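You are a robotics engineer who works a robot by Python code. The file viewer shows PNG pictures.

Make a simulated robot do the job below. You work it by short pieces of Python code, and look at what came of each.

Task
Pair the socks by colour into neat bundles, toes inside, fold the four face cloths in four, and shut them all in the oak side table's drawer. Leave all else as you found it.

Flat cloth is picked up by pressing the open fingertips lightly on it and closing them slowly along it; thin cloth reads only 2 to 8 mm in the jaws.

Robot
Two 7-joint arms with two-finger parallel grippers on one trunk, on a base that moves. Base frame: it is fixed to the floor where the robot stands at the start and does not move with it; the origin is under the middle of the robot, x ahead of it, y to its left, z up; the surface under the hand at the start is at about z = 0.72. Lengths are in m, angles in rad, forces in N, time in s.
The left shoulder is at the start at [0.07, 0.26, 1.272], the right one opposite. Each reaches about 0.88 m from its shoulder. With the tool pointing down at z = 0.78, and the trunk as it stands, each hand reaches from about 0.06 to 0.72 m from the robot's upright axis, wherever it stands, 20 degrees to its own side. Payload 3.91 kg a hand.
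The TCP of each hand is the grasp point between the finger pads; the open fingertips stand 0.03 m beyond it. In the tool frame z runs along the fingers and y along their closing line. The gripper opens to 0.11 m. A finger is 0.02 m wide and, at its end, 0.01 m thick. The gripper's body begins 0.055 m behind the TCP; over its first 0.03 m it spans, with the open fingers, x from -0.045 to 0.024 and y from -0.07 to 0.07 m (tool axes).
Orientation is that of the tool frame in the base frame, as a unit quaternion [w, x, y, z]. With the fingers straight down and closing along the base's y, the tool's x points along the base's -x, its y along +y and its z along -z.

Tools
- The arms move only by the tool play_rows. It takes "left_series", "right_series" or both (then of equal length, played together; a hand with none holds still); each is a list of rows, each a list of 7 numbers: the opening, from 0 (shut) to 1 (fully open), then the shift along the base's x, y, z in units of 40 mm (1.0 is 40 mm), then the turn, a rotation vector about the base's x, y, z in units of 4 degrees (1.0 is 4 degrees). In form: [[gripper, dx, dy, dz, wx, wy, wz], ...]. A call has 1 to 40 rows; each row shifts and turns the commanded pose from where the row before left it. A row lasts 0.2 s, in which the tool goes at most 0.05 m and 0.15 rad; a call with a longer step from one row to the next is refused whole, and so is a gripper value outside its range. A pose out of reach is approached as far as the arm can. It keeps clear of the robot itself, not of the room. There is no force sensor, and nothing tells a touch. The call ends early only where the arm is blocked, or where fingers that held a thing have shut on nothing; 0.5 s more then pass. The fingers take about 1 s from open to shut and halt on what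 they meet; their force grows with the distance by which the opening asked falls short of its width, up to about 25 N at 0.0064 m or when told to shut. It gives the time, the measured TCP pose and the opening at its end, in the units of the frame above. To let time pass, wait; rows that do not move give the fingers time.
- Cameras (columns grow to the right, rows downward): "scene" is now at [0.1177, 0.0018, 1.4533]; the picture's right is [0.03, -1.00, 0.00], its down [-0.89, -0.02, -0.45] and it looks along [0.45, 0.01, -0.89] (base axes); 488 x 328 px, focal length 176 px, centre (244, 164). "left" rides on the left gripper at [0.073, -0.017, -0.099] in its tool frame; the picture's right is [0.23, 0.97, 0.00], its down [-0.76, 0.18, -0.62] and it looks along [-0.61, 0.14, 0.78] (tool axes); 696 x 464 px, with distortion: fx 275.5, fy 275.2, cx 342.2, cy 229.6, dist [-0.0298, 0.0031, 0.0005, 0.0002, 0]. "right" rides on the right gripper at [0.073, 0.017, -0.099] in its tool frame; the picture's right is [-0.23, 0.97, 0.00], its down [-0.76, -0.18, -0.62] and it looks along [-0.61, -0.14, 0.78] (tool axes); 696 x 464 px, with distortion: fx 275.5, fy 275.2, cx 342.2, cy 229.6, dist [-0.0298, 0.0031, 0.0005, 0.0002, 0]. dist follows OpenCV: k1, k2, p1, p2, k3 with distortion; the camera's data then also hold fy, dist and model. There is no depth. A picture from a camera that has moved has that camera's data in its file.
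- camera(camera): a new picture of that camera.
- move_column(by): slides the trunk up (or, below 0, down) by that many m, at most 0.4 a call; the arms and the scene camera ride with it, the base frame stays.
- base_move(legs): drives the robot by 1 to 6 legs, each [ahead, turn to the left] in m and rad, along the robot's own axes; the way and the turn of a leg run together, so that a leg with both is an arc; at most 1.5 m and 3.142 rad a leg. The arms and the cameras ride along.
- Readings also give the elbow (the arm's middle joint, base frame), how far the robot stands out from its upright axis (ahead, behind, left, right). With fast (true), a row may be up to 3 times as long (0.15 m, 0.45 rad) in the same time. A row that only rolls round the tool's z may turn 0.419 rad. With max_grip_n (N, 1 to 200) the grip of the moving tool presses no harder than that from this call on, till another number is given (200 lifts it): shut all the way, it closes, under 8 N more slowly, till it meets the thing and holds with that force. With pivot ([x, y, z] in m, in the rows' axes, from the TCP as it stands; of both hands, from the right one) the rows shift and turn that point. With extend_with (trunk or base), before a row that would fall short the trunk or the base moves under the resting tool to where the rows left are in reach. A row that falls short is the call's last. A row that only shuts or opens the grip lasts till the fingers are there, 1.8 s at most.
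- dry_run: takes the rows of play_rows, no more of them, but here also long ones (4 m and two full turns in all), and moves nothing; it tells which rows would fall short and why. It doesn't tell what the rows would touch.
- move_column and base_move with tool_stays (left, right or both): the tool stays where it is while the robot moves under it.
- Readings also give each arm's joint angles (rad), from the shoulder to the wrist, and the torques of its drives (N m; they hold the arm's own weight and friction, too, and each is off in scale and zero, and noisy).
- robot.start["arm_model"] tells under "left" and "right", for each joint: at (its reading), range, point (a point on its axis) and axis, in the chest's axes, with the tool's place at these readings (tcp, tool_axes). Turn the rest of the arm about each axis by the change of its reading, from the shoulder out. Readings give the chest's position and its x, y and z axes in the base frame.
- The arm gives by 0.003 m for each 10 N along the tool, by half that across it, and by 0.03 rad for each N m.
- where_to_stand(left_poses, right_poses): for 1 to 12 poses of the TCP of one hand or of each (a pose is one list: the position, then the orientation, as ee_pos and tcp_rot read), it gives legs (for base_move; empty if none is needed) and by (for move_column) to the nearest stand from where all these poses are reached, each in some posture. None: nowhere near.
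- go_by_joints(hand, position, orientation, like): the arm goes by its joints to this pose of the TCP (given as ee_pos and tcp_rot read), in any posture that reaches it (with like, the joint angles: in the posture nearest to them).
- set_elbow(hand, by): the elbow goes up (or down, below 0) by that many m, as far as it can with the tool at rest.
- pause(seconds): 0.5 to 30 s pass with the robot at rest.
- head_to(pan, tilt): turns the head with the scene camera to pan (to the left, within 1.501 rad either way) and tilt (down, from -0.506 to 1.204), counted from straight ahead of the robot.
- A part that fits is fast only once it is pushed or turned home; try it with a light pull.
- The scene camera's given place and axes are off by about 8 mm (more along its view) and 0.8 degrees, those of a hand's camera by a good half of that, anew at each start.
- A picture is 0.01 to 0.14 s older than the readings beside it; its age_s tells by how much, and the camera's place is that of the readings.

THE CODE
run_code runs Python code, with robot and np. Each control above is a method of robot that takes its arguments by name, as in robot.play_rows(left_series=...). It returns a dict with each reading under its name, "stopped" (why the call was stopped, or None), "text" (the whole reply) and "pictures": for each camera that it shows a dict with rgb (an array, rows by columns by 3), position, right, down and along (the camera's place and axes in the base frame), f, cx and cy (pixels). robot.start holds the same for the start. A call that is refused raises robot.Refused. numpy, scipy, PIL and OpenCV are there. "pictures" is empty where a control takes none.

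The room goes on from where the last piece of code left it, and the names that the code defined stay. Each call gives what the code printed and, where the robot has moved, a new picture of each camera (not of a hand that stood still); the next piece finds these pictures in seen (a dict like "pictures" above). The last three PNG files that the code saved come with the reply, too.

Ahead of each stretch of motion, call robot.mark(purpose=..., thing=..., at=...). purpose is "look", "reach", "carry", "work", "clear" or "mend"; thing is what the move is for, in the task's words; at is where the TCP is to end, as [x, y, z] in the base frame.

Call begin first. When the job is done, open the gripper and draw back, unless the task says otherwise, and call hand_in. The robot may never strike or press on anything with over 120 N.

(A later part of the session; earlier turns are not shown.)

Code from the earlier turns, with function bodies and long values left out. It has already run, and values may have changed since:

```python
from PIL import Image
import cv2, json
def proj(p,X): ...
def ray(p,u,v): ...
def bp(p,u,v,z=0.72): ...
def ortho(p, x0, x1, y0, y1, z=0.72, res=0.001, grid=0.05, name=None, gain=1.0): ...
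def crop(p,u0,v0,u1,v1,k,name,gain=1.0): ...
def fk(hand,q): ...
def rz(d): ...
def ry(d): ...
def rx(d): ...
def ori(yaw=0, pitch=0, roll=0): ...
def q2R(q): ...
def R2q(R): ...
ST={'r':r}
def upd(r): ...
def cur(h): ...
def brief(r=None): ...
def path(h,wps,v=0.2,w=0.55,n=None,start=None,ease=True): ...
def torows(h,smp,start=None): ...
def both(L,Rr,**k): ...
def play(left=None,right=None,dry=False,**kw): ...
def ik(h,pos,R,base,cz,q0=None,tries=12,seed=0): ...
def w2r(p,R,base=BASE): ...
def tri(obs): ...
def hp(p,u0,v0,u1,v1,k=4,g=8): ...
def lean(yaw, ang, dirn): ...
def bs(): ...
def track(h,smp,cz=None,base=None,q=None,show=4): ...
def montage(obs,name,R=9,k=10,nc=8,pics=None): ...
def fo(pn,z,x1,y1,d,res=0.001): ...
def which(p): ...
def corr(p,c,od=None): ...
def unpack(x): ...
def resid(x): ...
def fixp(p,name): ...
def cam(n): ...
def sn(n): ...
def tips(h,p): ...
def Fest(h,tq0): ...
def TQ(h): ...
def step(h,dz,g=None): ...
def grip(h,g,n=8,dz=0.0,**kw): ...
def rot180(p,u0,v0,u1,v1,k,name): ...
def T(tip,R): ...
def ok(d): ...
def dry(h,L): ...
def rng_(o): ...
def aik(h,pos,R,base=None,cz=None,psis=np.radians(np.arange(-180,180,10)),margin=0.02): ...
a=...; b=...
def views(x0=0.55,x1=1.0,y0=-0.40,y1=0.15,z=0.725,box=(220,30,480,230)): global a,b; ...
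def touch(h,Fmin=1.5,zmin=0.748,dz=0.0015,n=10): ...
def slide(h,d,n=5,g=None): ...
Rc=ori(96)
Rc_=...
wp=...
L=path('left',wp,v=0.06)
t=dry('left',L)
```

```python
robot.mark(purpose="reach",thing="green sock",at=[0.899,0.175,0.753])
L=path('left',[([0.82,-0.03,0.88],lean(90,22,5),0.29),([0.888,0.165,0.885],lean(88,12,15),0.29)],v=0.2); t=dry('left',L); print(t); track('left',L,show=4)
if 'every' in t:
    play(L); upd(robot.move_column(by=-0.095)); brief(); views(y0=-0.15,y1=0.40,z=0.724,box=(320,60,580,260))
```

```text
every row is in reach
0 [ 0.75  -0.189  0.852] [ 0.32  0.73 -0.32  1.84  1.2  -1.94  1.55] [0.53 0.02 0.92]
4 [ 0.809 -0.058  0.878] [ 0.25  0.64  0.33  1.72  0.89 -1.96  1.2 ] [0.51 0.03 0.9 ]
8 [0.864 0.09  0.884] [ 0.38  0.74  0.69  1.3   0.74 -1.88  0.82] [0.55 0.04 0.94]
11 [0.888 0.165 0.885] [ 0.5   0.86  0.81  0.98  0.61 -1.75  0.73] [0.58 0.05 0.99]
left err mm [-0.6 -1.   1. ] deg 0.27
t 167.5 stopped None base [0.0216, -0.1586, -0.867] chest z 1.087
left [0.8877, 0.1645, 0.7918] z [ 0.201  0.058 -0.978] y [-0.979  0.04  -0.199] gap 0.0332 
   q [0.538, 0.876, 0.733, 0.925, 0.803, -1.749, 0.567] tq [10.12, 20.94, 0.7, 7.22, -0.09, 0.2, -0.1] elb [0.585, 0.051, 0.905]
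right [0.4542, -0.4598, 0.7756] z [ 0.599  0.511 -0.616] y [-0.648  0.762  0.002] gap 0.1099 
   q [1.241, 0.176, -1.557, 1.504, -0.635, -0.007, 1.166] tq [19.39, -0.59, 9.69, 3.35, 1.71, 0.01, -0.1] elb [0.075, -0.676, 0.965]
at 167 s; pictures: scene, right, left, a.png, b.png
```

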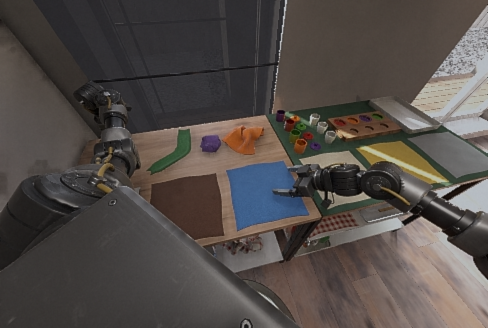

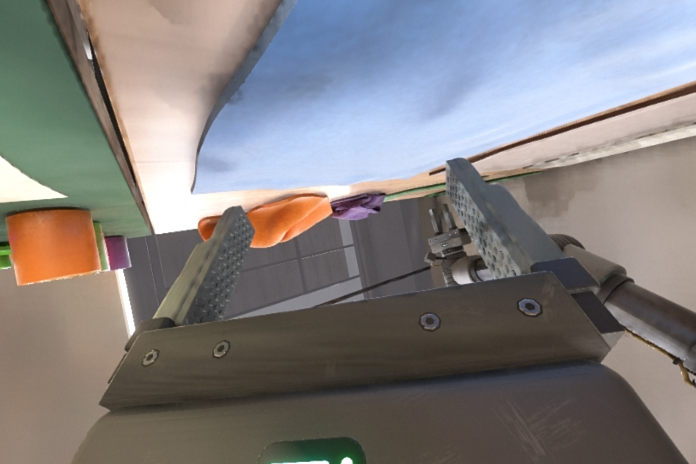

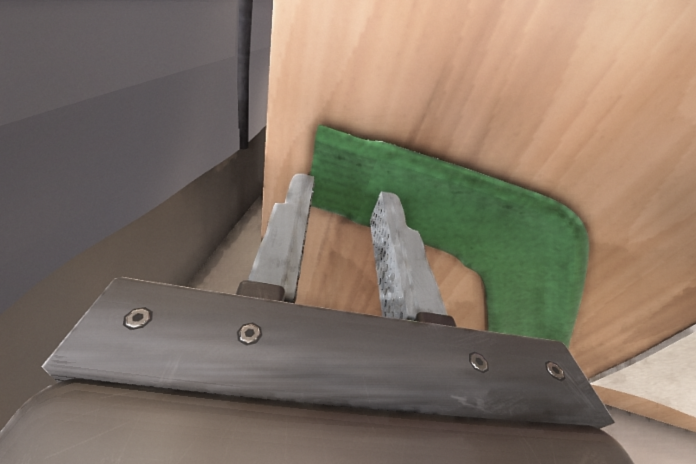

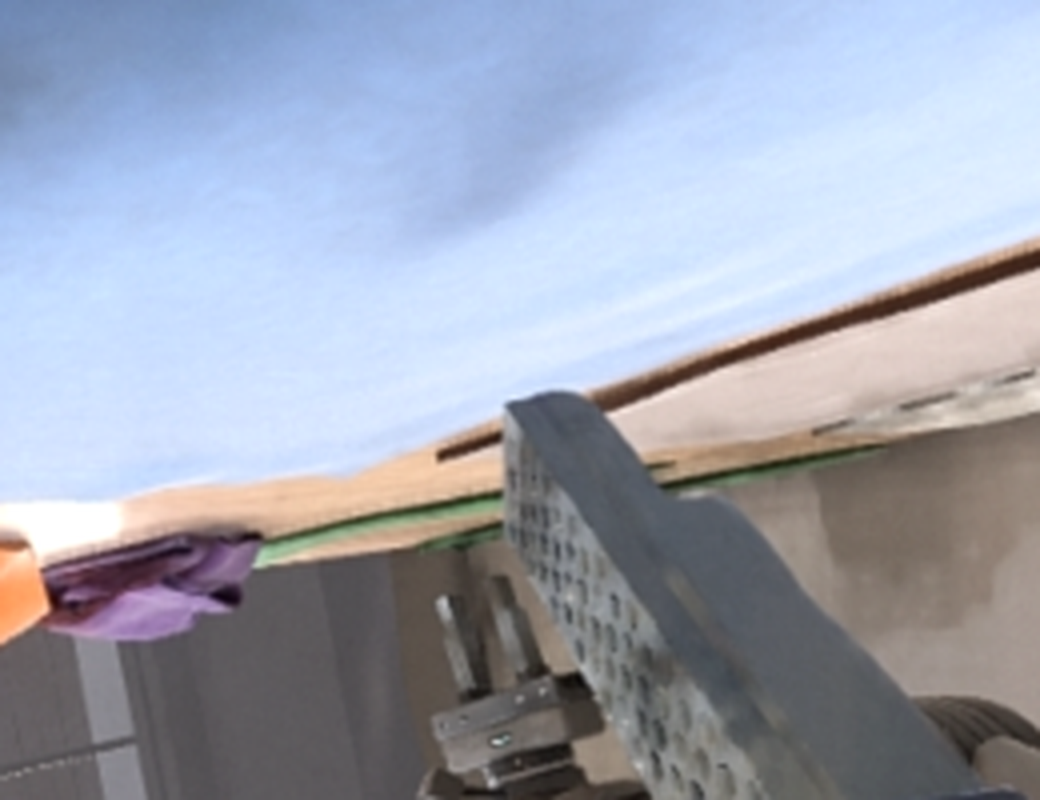

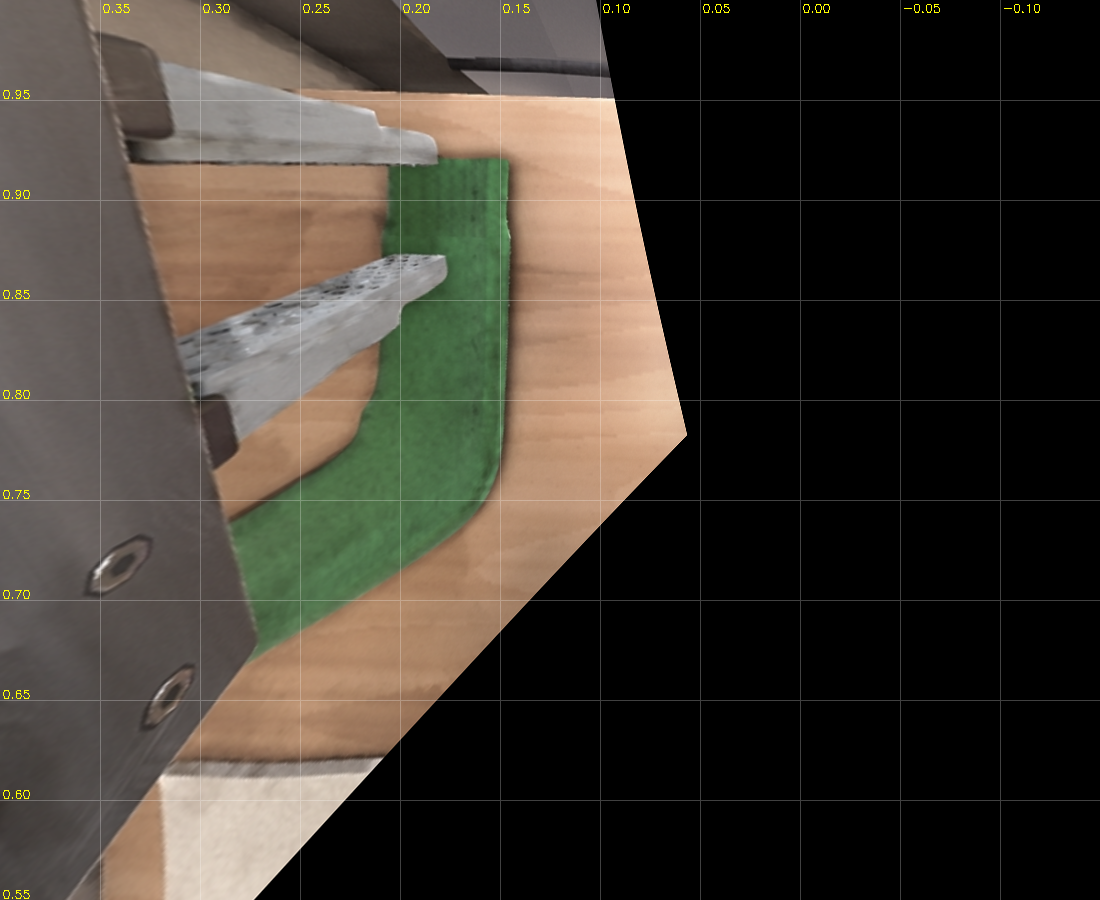

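```python
Rc=ori(89)
L=path('left',[([0.897,0.175,0.770],Rc,0.29),([0.898,0.176,0.7555],Rc,0.29)],v=0.06); t=dry('left',L); print(t)
if 'every' in t:
    play(L); tq0=touch('left',Fmin=2.0); print(cur('left')[0])
    robot.mark(purpose="work",thing="green sock",at=[0.898,0.176,0.7525])
    grip('left',0,n=5); brief()
```

```text
every row is in reach
left err mm [ 0.1 -0.6 -1.4] deg 0.12
touch [(np.float64(0.7533), -0.6), (np.float64(0.7527), 1.3), (np.float64(0.7526), 2.0), (np.float64(0.7524), 5.1)]
[0.8981 0.1756 0.7524]
t 177.6 stopped None base [0.0216, -0.1586, -0.867] chest z 1.087
left [0.8982, 0.1763, 0.7523] z [ 0.004  0.001 -1.   ] y [-1.     0.016 -0.004] gap 0.0038 
   q [0.867, 1.042, 0.66, 0.267, 0.375, -1.497, 0.885] tq [9.81, 13.63, 0.01, 4.45, -0.12, 0.05, -0.04] elb [0.618, 0.062, 0.993]
right [0.4534, -0.4601, 0.7755] z [ 0.601  0.512 -0.614] y [-0.648  0.761  0.001] gap 0.1099 
   q [1.239, 0.176, -1.557, 1.504, -0.635, -0.007, 1.164] tq [19.78, -0.14, 10.07, 3.81, 1.64, 0.06, -0.04] elb [0.075, -0.676, 0.965]
at 178 s; pictures: scene, left
```

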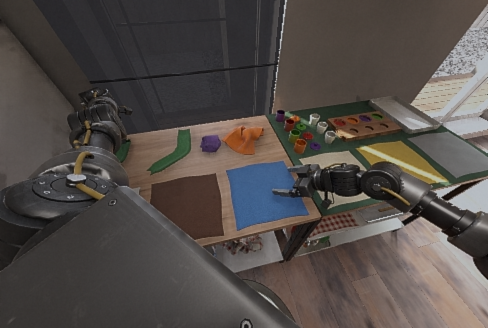

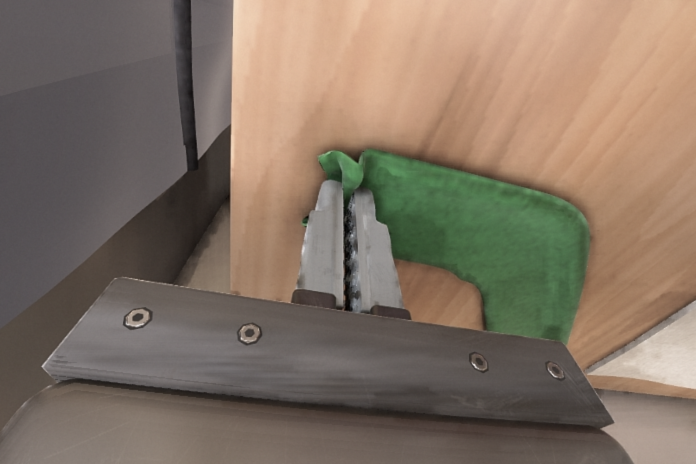

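```python
robot.mark(purpose="carry",thing="green sock",at=[0.63,0.0,1.03])
L=path('left',[([0.885,0.174,0.770],lean(88,6,15)),([0.845,0.165,0.805],lean(82,20,15))],v=0.1); t=dry('left',L); print(t); track('left',L)
if 'every' in t:
    play(L); upd(robot.move_column(by=0.24)); brief()
    Rh=lean(48,38,-12)
    L=path('left',[([0.73,0.09,1.04],lean(65,32,5)),(T([0.645,-0.012,1.008],Rh),Rh)],v=0.10,w=0.4); t=dry('left',L); print(t)
    if 'every' in t:
        play(L); upd(robot.pause(seconds=0.5)); brief(); views(y0=-0.25,y1=0.3,z=0.724,box=(320,30,580,260))
```

```text
every row is in reach
0 [0.894 0.176 0.759] [ 0.75  0.98  0.71  0.49  0.58 -1.6   0.7 ] [0.61 0.05 0.96]
4 [0.845 0.165 0.805] [ 0.25  0.79  0.82  1.34  0.92 -1.88  0.45] [0.54 0.08 0.85]
left err mm [-0.1 -0.8 -3.7] deg 0.58
t 182.5 stopped None base [0.0216, -0.1586, -0.867] chest z 1.3272
left [0.845, 0.1646, 1.0402] z [ 0.326  0.088 -0.941] y [-0.938  0.152 -0.311] gap 0.0038 
   q [0.26, 0.843, 0.707, 1.257, 1.211, -1.916, 0.243] tq [7.96, 22.99, 2.3, 6.08, -0.27, 0.12, -0.03] elb [0.545, 0.086, 1.105]
right [0.4541, -0.4601, 1.0143] z [ 0.599  0.511 -0.616] y [-0.648  0.762  0.002] gap 0.1099 
   q [1.236, 0.176, -1.552, 1.504, -0.639, -0.009, 1.161] tq [20.38, 0.3, 10.39, 4.15, 1.56, 0.07, 0.01] elb [0.074, -0.676, 1.203]
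every row is in reach
left err mm [ 0.1 -0.6  1.1] deg 0.17
t 187.0 stopped None base [0.0216, -0.1586, -0.867] chest z 1.327
left [0.627, -0.0084, 1.0328] z [ 0.6   -0.128 -0.79 ] y [-0.565  0.631 -0.532] gap 0.0038 
   q [-0.305, 0.386, 0.546, 2.492, 1.031, -1.885, 0.483] tq [1.7, 10.16, 3.35, 4.77, -0.27, 0.53, -0.04] elb [0.334, 0.119, 0.991]
right [0.454, -0.46, 1.015] z [ 0.599  0.511 -0.616] y [-0.648  0.762  0.002] gap 0.1099 
   q [1.236, 0.176, -1.552, 1.504, -0.641, -0.009, 1.161] tq [19.84, -0.01, 9.98, 3.72, 1.63, 0.05, -0.04] elb [0.074, -0.676, 1.204]
at 187 s; pictures: scene, right, left, a.png, b.png
```

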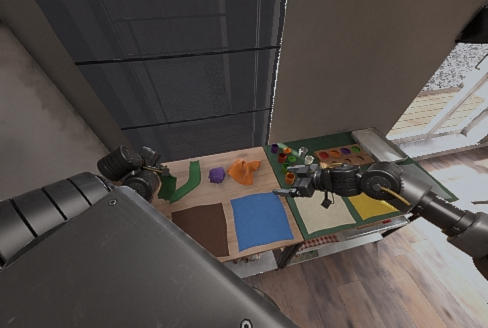

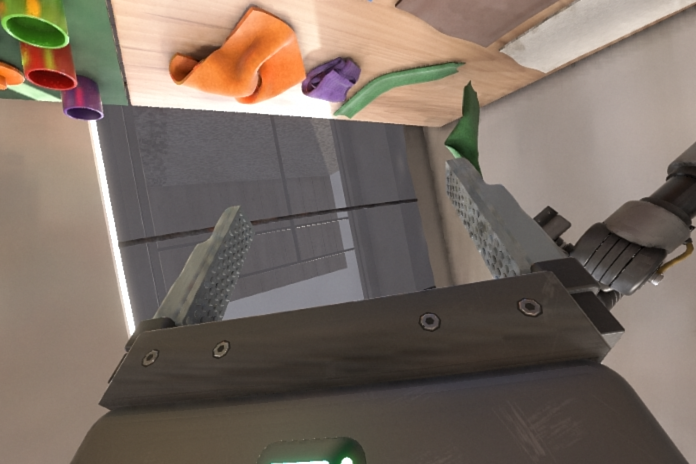

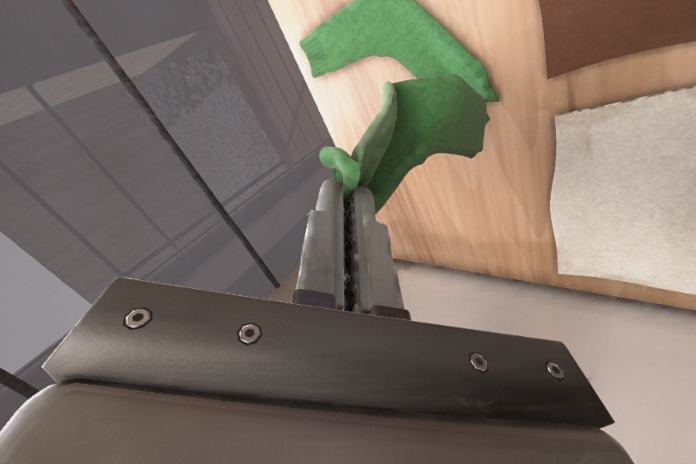

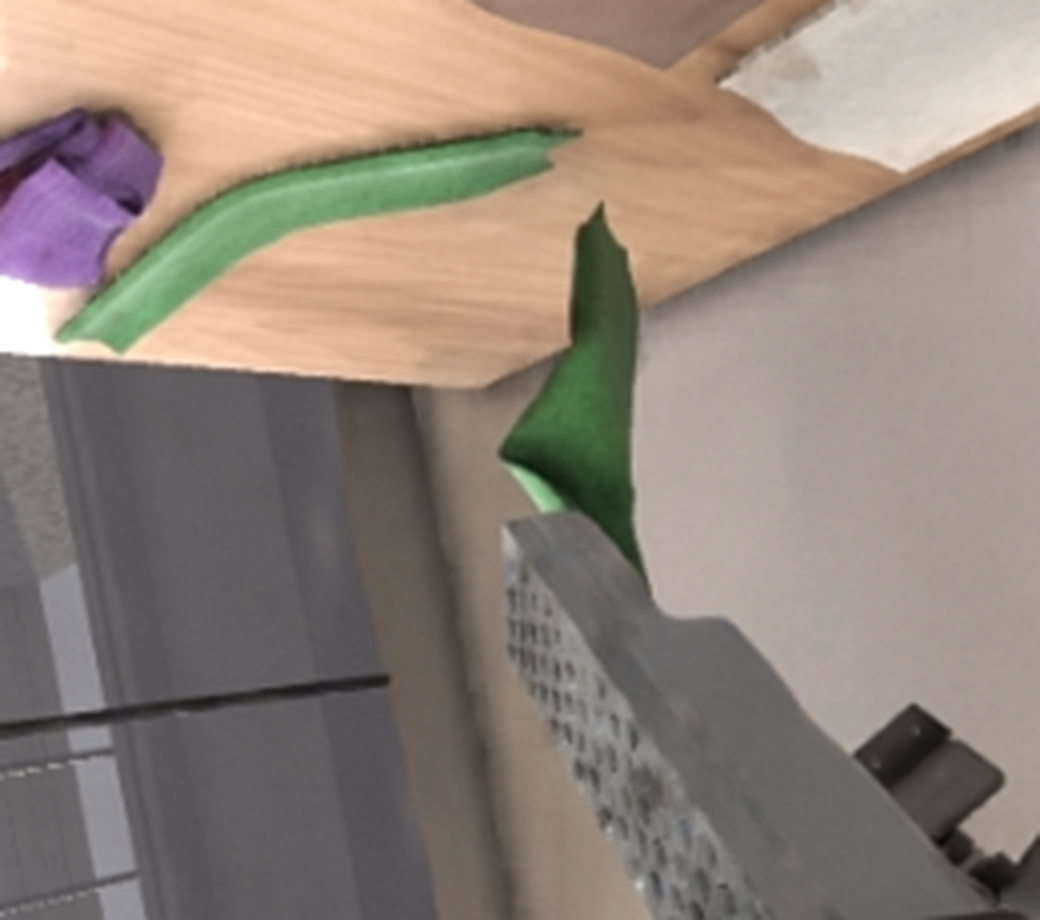

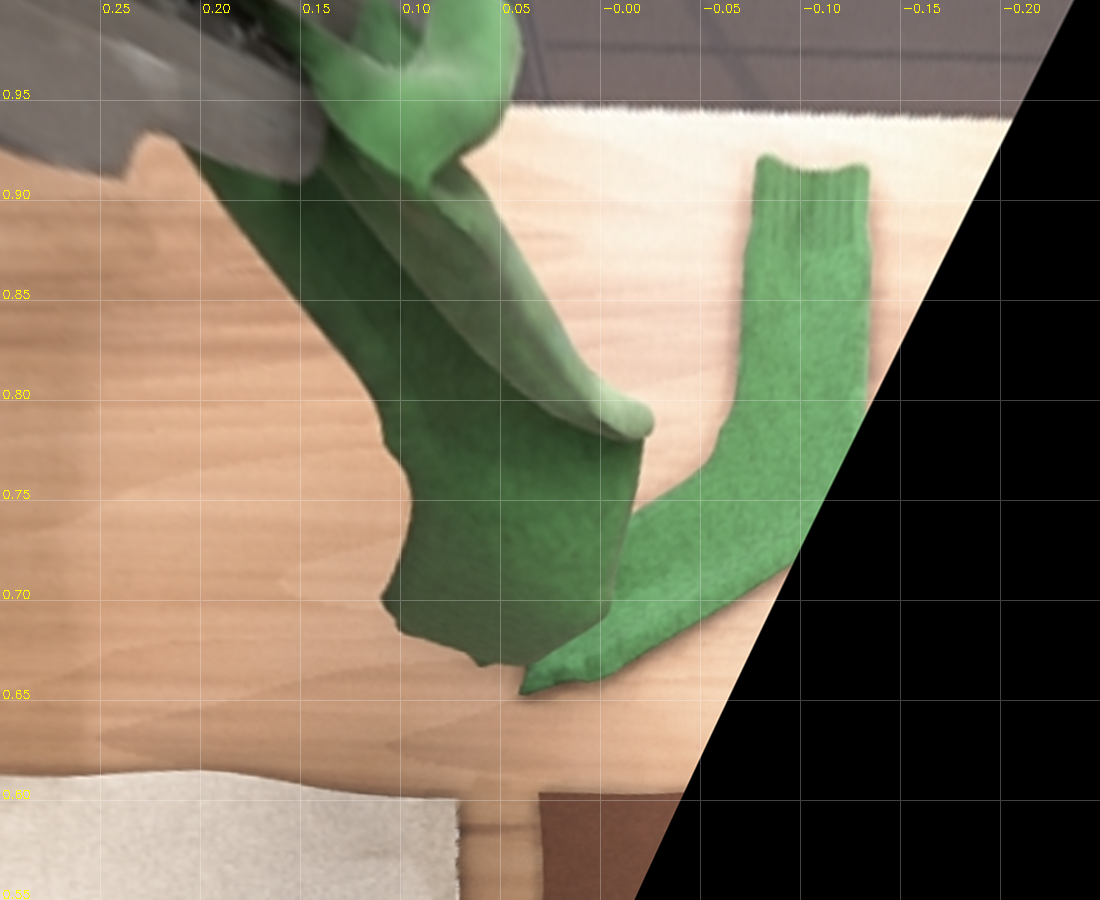

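```python
a1,b1=a,b
a=cam('left'); b=cam('right')
t1=cv2.resize(a1['rgb'][50:190,400:540],None,fx=5,fy=5,interpolation=cv2.INTER_CUBIC); t2=cv2.resize(a['rgb'][50:190,400:540],None,fx=5,fy=5,interpolation=cv2.INTER_CUBIC)
t3=cv2.resize(b1['rgb'][50:190,400:540],None,fx=5,fy=5,interpolation=cv2.INTER_CUBIC); t4=cv2.resize(b['rgb'][50:190,400:540],None,fx=5,fy=5,interpolation=cv2.INTER_CUBIC)
Image.fromarray(np.vstack([np.hstack([t1,t2]),np.hstack([t3,t4])])).save('a.png')
```

```text
at 190 s; pictures: a.png
```

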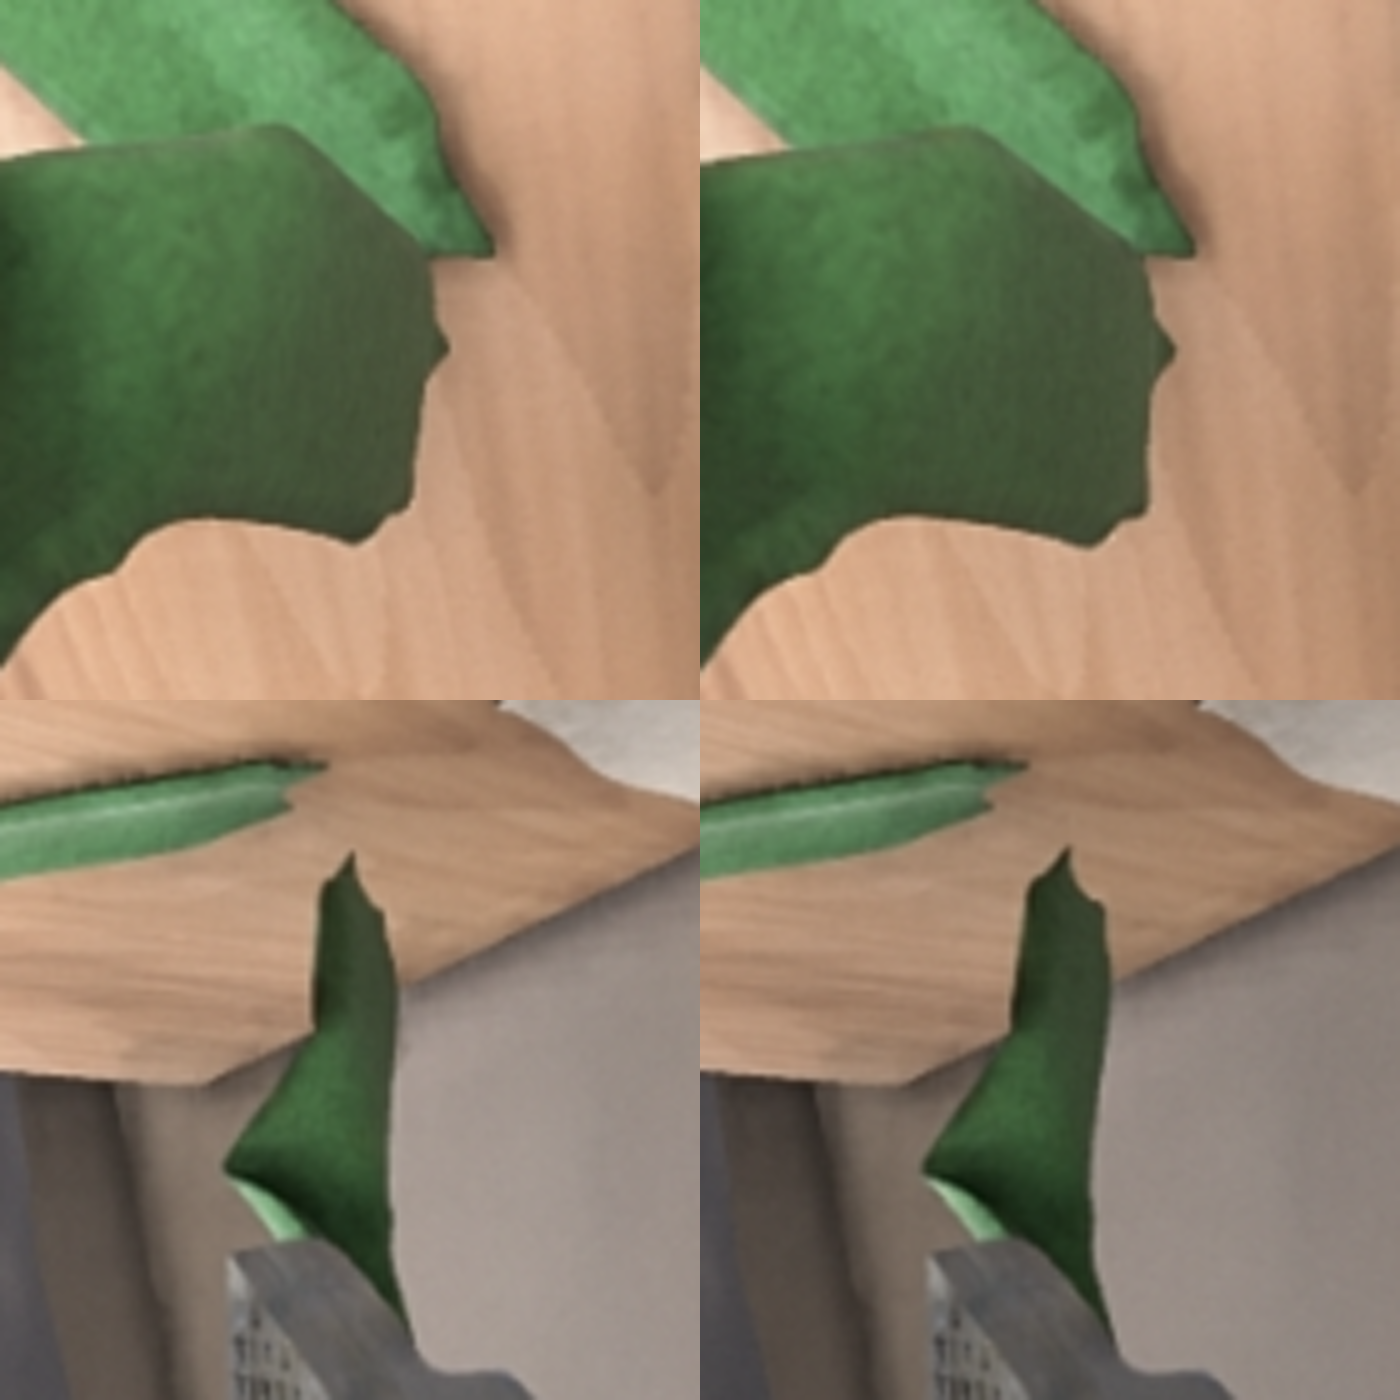

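```python
print(tri([(a,495,120),(b,474,79)])); print(tri([(a,489,153),(b,481,91)])); print(tri([(a,388,82),(b,445,144)]))
P,R=cur('left'); print('tip',P+R[:,2]*0.03)
```

```text
(array([0.64879609, 0.05069531, 0.75880245]), [array([0.2, 0. ]), array([-0.1,  0.1])])
(array([0.65522561, 0.08089628, 0.77749706]), [array([0.3, 0. ]), array([-0.1,  0.1])])
(array([ 0.67883531, -0.04350026,  0.8860752 ]), [array([-1.9,  0. ]), array([ 0.6, -0.6])])
tip [ 0.64499695 -0.01224983  1.00910847]
at 190 s; pictures: none, as the robot has not moved
```

```python
R1=lean(48,36,-12); R2=lean(52,28,-12)
wp=[(T([0.642,-0.023,0.985],R1),R1),(T([0.663,-0.031,0.958],R1),R1),(T([0.725,-0.056,0.893],R2),R2)]
L=path('left',wp,v=0.06,w=0.4); t=dry('left',L); print(t)
if 'every' in t:
    play(L); brief(); views(y0=-0.3,y1=0.25,z=0.726,box=(290,30,550,230))
```

```text
every row is in reach
left err mm [-0.4  0.1  0.1] deg 0.47
t 197.4 stopped None base [0.0216, -0.1586, -0.867] chest z 1.327
left [0.7108, -0.053, 0.9196] z [ 0.465 -0.101 -0.879] y [-0.68   0.594 -0.429] gap 0.0038 
   q [0.061, 0.239, 0.545, 1.941, 1.147, -1.693, 0.131] tq [8.61, 10.08, 1.67, 5.95, -0.38, 0.31, -0.06] elb [0.377, -0.012, 0.965]
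right [0.454, -0.4599, 1.0151] z [ 0.599  0.512 -0.616] y [-0.65   0.76   0.001] gap 0.1099 
   q [1.237, 0.176, -1.552, 1.504, -0.641, -0.009, 1.161] tq [19.76, -0.21, 10.26, 4.0, 1.62, 0.01, -0.01] elb [0.074, -0.676, 1.204]
at 197 s; pictures: scene, left, a.png, b.png
```

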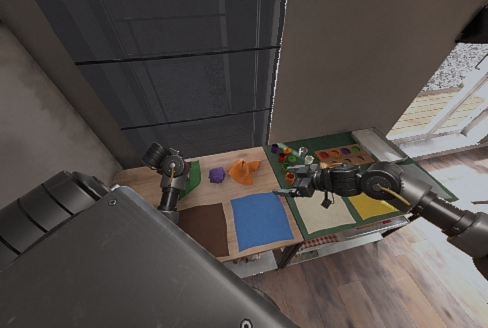

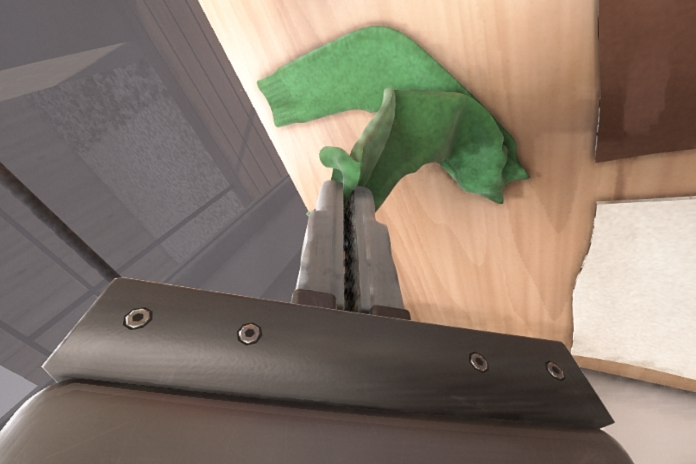

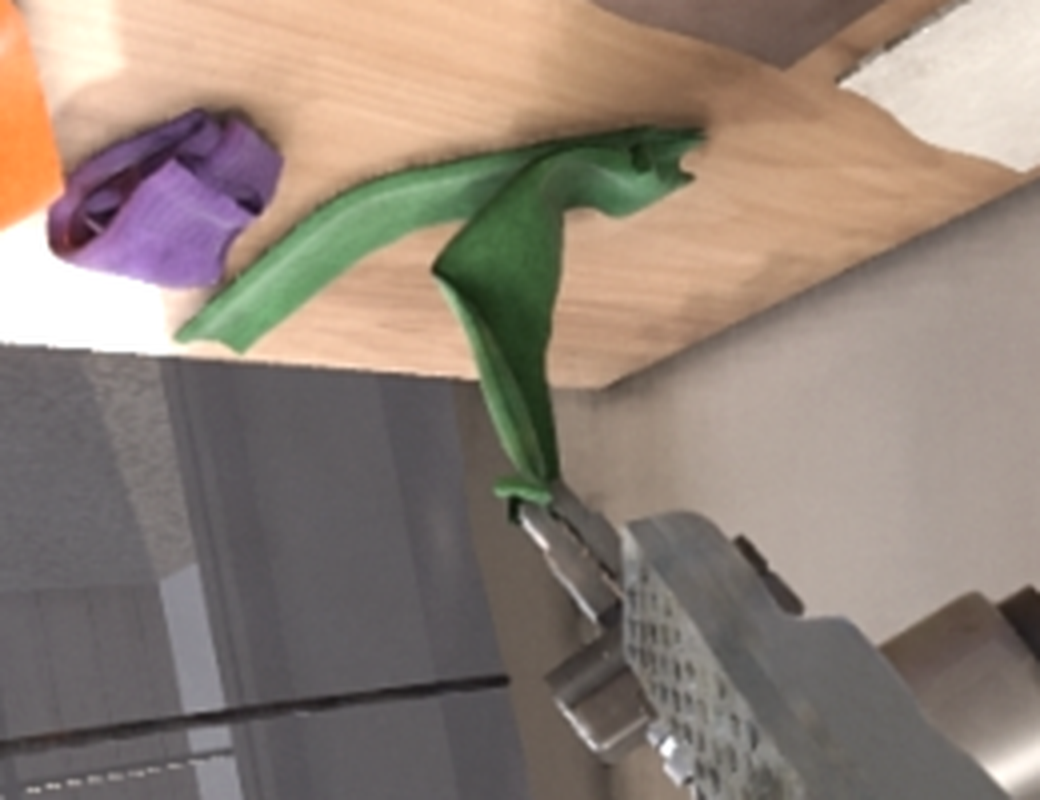

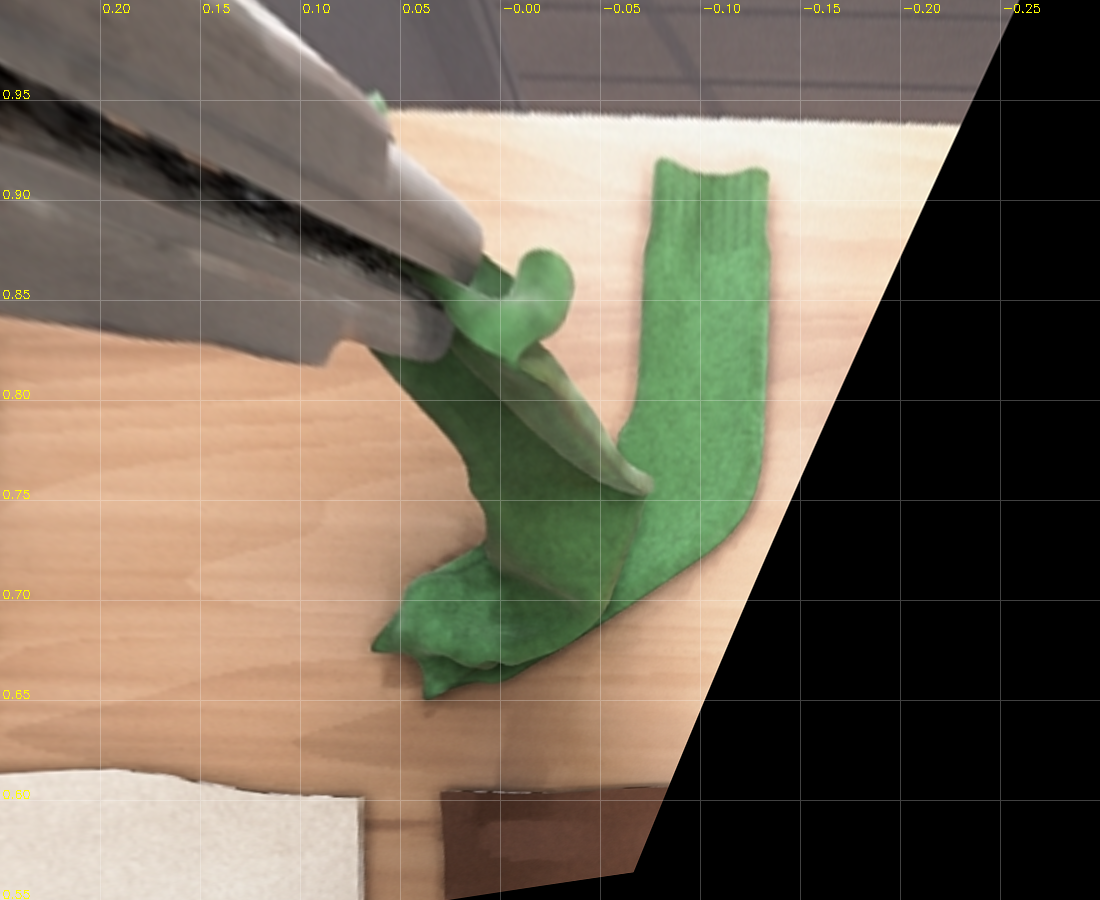

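```python
R3=lean(62,24,-12); R4=lean(80,22,-8)
wp=[(T([0.770,-0.092,0.848],R3),R3),(T([0.822,-0.108,0.790],R4),R4)]
L=path('left',wp,v=0.06,w=0.4); t=dry('left',L); print(t)
if 'every' in t:
    play(L); brief(); views(y0=-0.3,y1=0.25,z=0.726,box=(290,30,550,230))
```

```text
every row is in reach
left err mm [ 0.2 -0.5 -0.4] deg 0.2
t 201.0 stopped None base [0.0216, -0.1586, -0.867] chest z 1.3262
left [0.8111, -0.1069, 0.8174] z [ 0.369 -0.051 -0.928] y [-0.914  0.161 -0.373] gap 0.0038 
   q [0.616, 0.101, 1.045, 1.223, 0.853, -1.098, 0.333] tq [16.86, 9.34, -3.72, 6.34, -0.66, 0.19, -0.01] elb [0.463, -0.175, 1.03]
right [0.4541, -0.4601, 1.015] z [ 0.599  0.511 -0.616] y [-0.648  0.762  0.002] gap 0.1099 
   q [1.237, 0.176, -1.55, 1.506, -0.641, -0.009, 1.162] tq [19.68, -0.46, 10.24, 3.57, 1.64, 0.11, -0.03] elb [0.074, -0.676, 1.203]
at 201 s; pictures: scene, left, a.png, b.png
```

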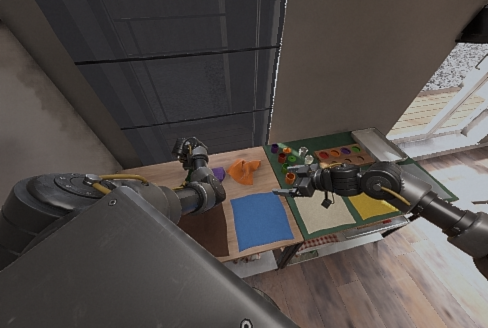

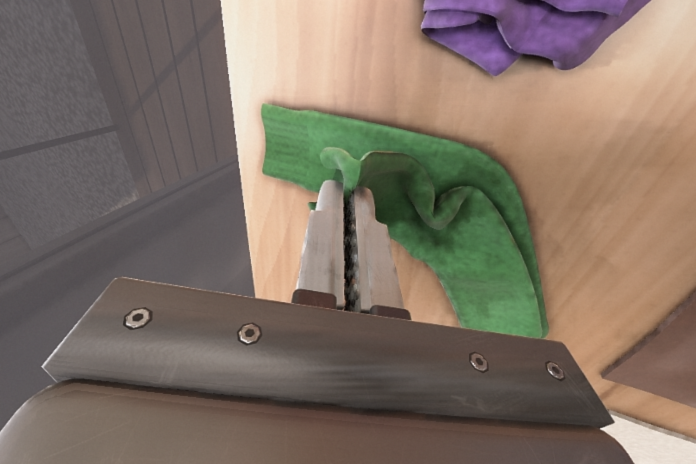

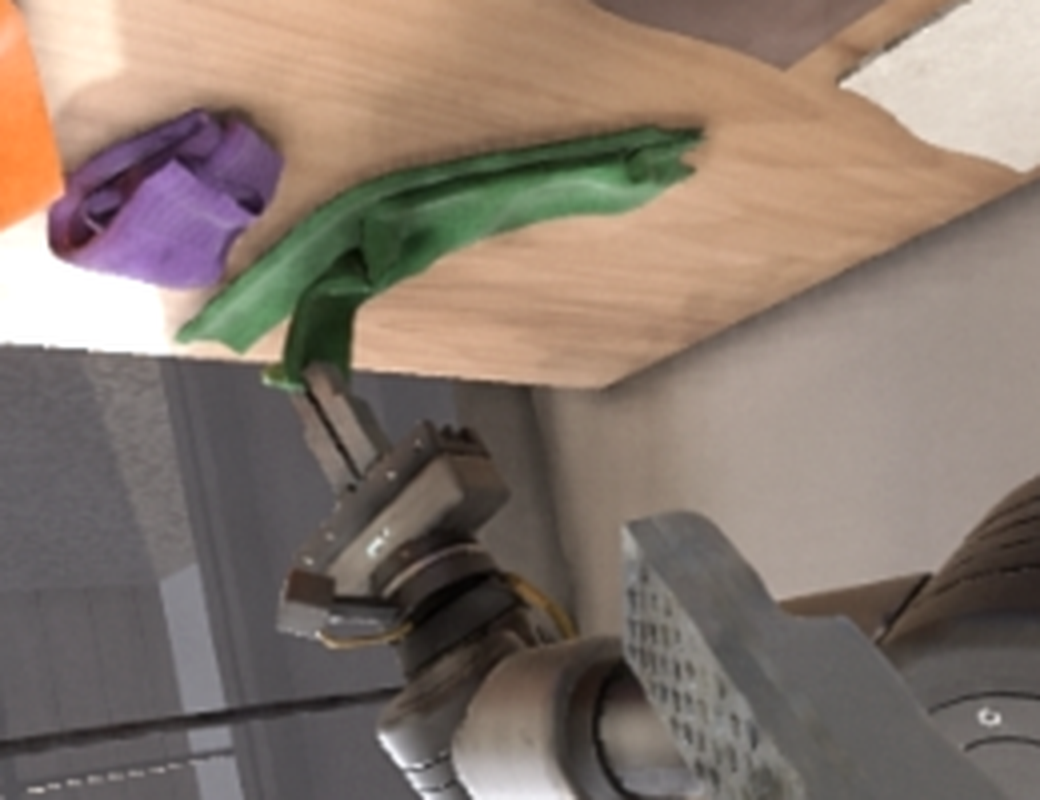

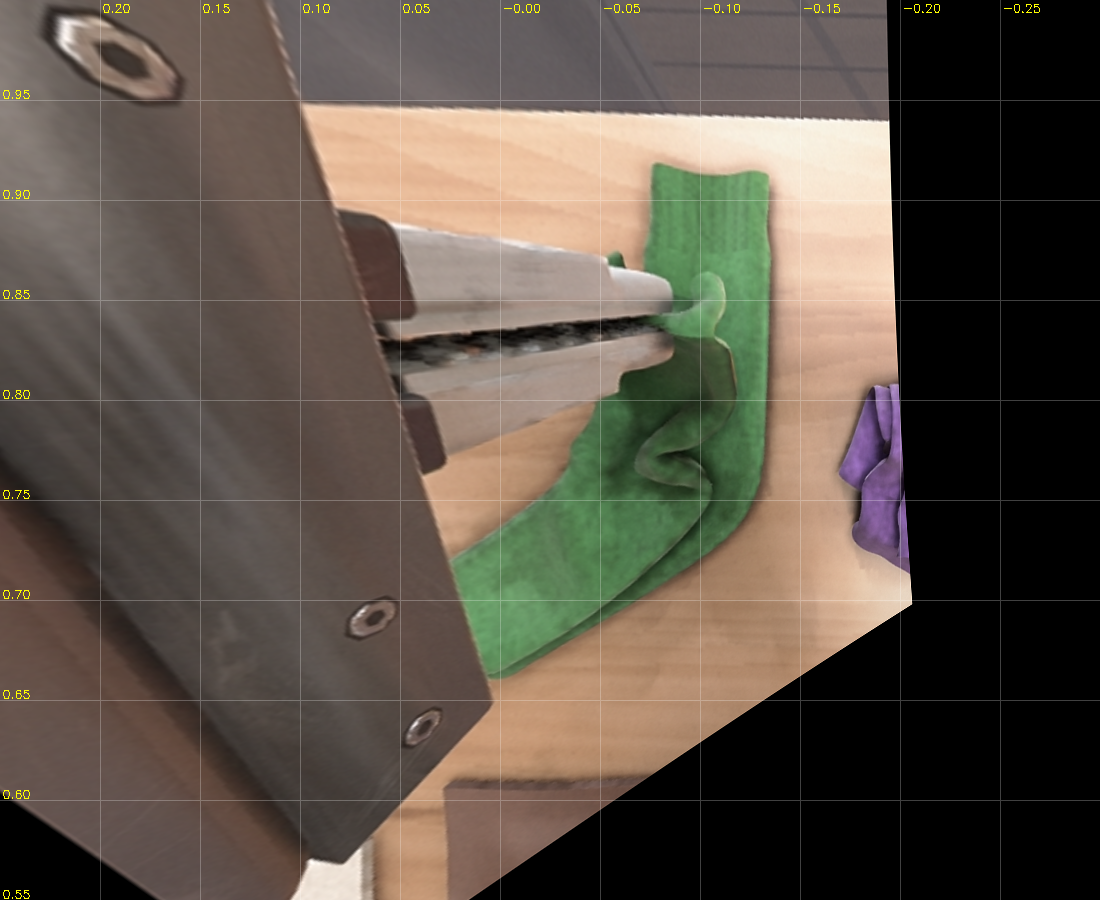

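```python
R4=lean(80,22,-12); R5=lean(88,22,-8)
wp=[(T([0.822,-0.128,0.818],R4),R4),(T([0.822,-0.140,0.800],R4),R4),(T([0.850,-0.122,0.765],R5),R5)]
L=path('left',wp,v=0.05,w=0.4); t=dry('left',L); print(t)
if 'every' in t:
    play(L); brief(); views(y0=-0.3,y1=0.25,z=0.726,box=(290,30,550,230))
```

```text
every row is in reach
left err mm [ 0.4  0.6 -0.1] deg 0.42
t 207.2 stopped None base [0.0216, -0.1586, -0.867] chest z 1.3262
left [0.8393, -0.1198, 0.7927] z [ 0.368 -0.052 -0.928] y [-0.928  0.032 -0.37 ] gap 0.0038 
   q [0.703, 0.154, 1.155, 0.995, 0.721, -0.925, 0.517] tq [18.39, 8.48, -4.13, 5.83, -0.74, 0.05, 0.0] elb [0.492, -0.176, 1.053]
right [0.4541, -0.4601, 1.015] z [ 0.599  0.511 -0.616] y [-0.648  0.762  0.002] gap 0.1099 
   q [1.237, 0.176, -1.55, 1.506, -0.641, -0.009, 1.162] tq [19.9, -0.27, 9.88, 3.7, 1.64, 0.1, 0.0] elb [0.074, -0.676, 1.203]
at 207 s; pictures: scene, left, a.png, b.png
```

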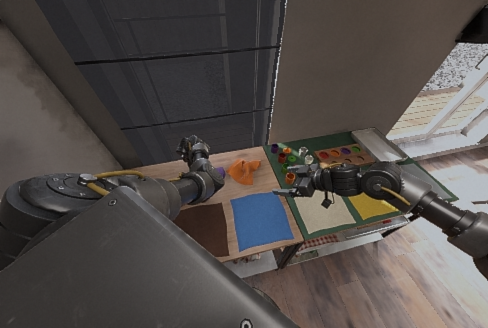

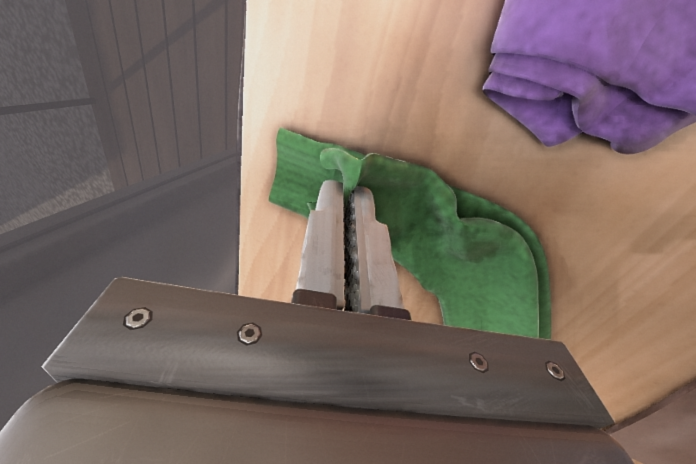

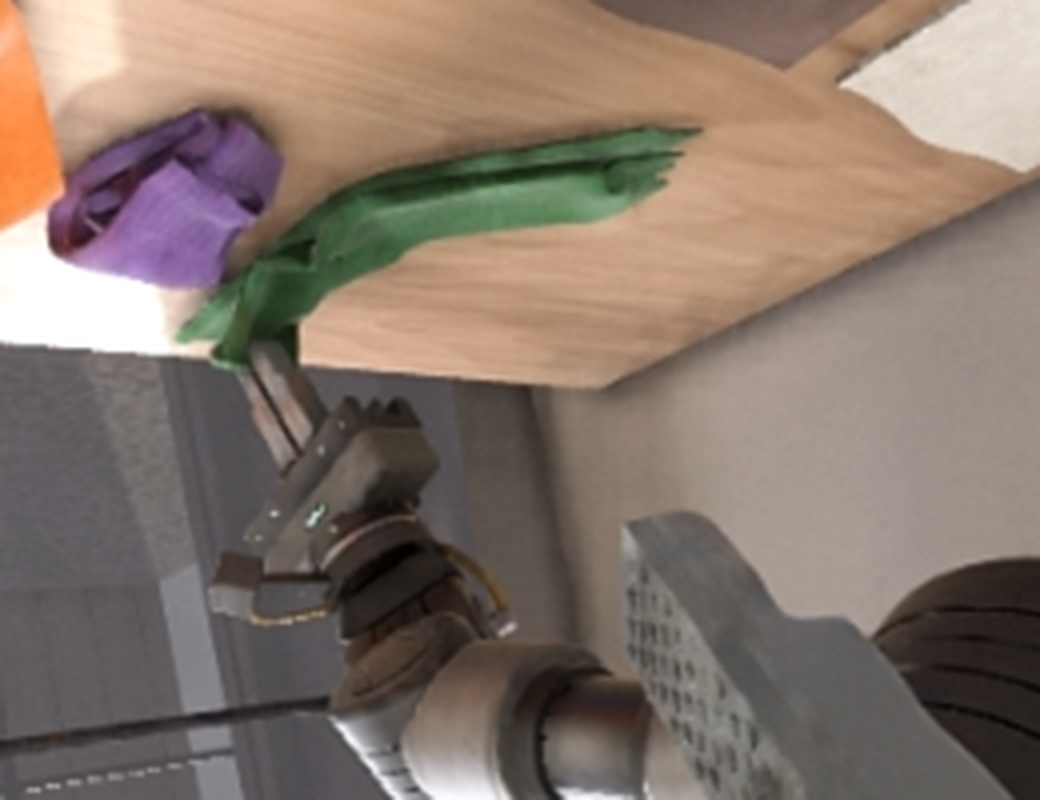

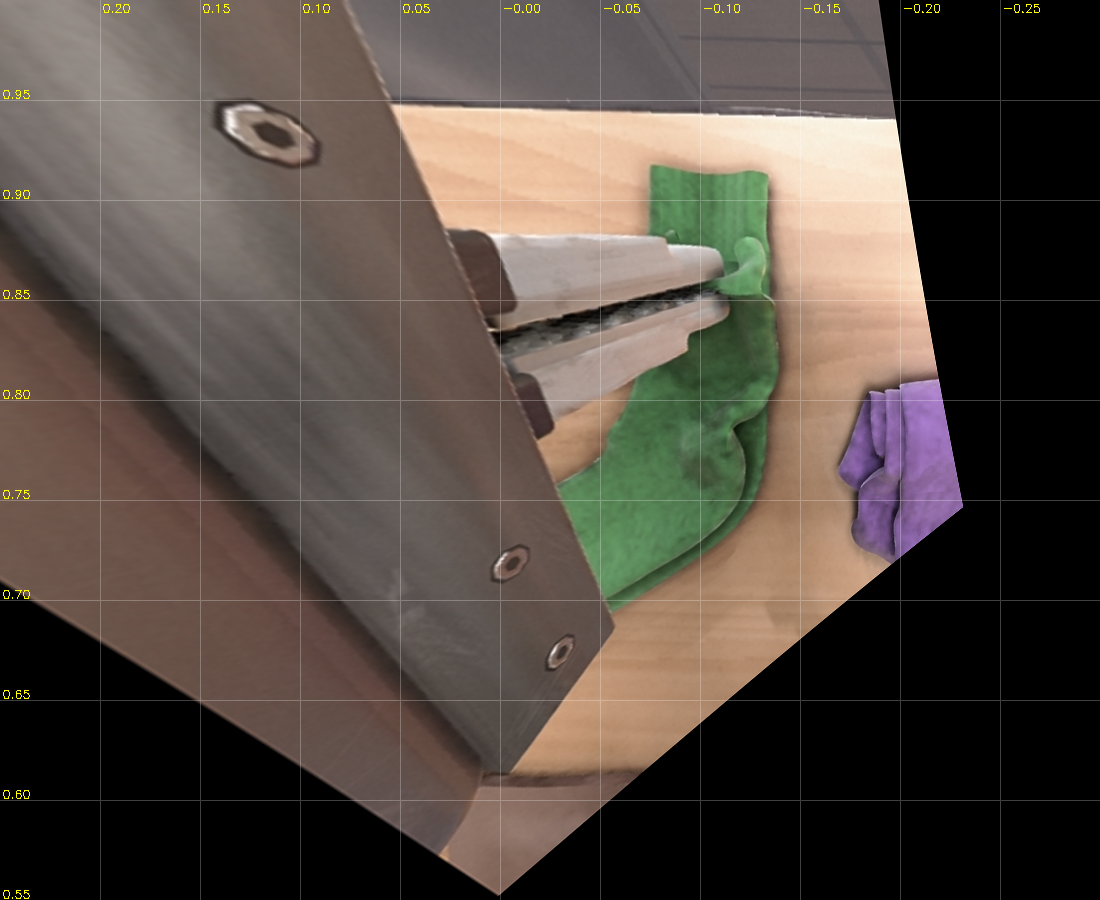

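```python
R5=lean(88,26,-6)
L=path('left',[(T([0.872,-0.110,0.746],R5),R5),(T([0.886,-0.105,0.732],R5),R5)],v=0.05); t=dry('left',L); print(t)
if 'every' in t:
    play(L)
    robot.mark(purpose="clear",thing="green sock",at=[0.88,-0.10,0.80])
    wp=[(T([0.893,-0.105,0.736],R5),R5,0.2),(T([0.912,-0.105,0.737],R5),R5,0.22),(T([0.910,-0.104,0.765],R5),R5,0.25)]
    L=path('left',wp,v=0.035); t=dry('left',L); print(t)
    if 'every' in t:
        play(L)
        robot.mark(purpose="reach",thing="green socks' toes",at=[0.685,0.02,0.79])
        L=path('left',[([0.80,-0.05,0.825],lean(60,14,0),0.32),([0.688,0.012,0.795],ori(30),0.33)],v=0.15); t=dry('left',L); print(t)
        if 'every' in t: play(L)
    brief(); views(y0=-0.3,y1=0.25,z=0.726,box=(290,30,550,230))
```

```text
every row is in reach
left err mm [-0.7 -0.2  0. ] deg 0.25
every row is in reach
left err mm [ 0.3  0.3 -0.2] deg 0.33
every row is in reach
left err mm [-0.1 -0.4  0.1] deg 0.37
t 215.3 stopped None base [0.0216, -0.1586, -0.867] chest z 1.3262
left [0.6879, 0.0116, 0.7951] z [ 0.005  0.003 -1.   ] y [-0.499  0.867  0.   ] gap 0.0343 
   q [0.101, 0.274, 0.705, 1.442, 0.845, -1.754, -0.187] tq [8.53, 12.9, 1.22, 6.82, 0.05, -0.07, -0.04] elb [0.397, -0.009, 0.972]
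right [0.4539, -0.4601, 1.0151] z [ 0.599  0.511 -0.616] y [-0.648  0.762  0.002] gap 0.1099 
   q [1.237, 0.176, -1.55, 1.506, -0.641, -0.009, 1.162] tq [19.98, -0.15, 10.12, 3.68, 1.61, 0.0, -0.06] elb [0.074, -0.676, 1.203]
at 215 s; pictures: scene, left, a.png, b.png
```

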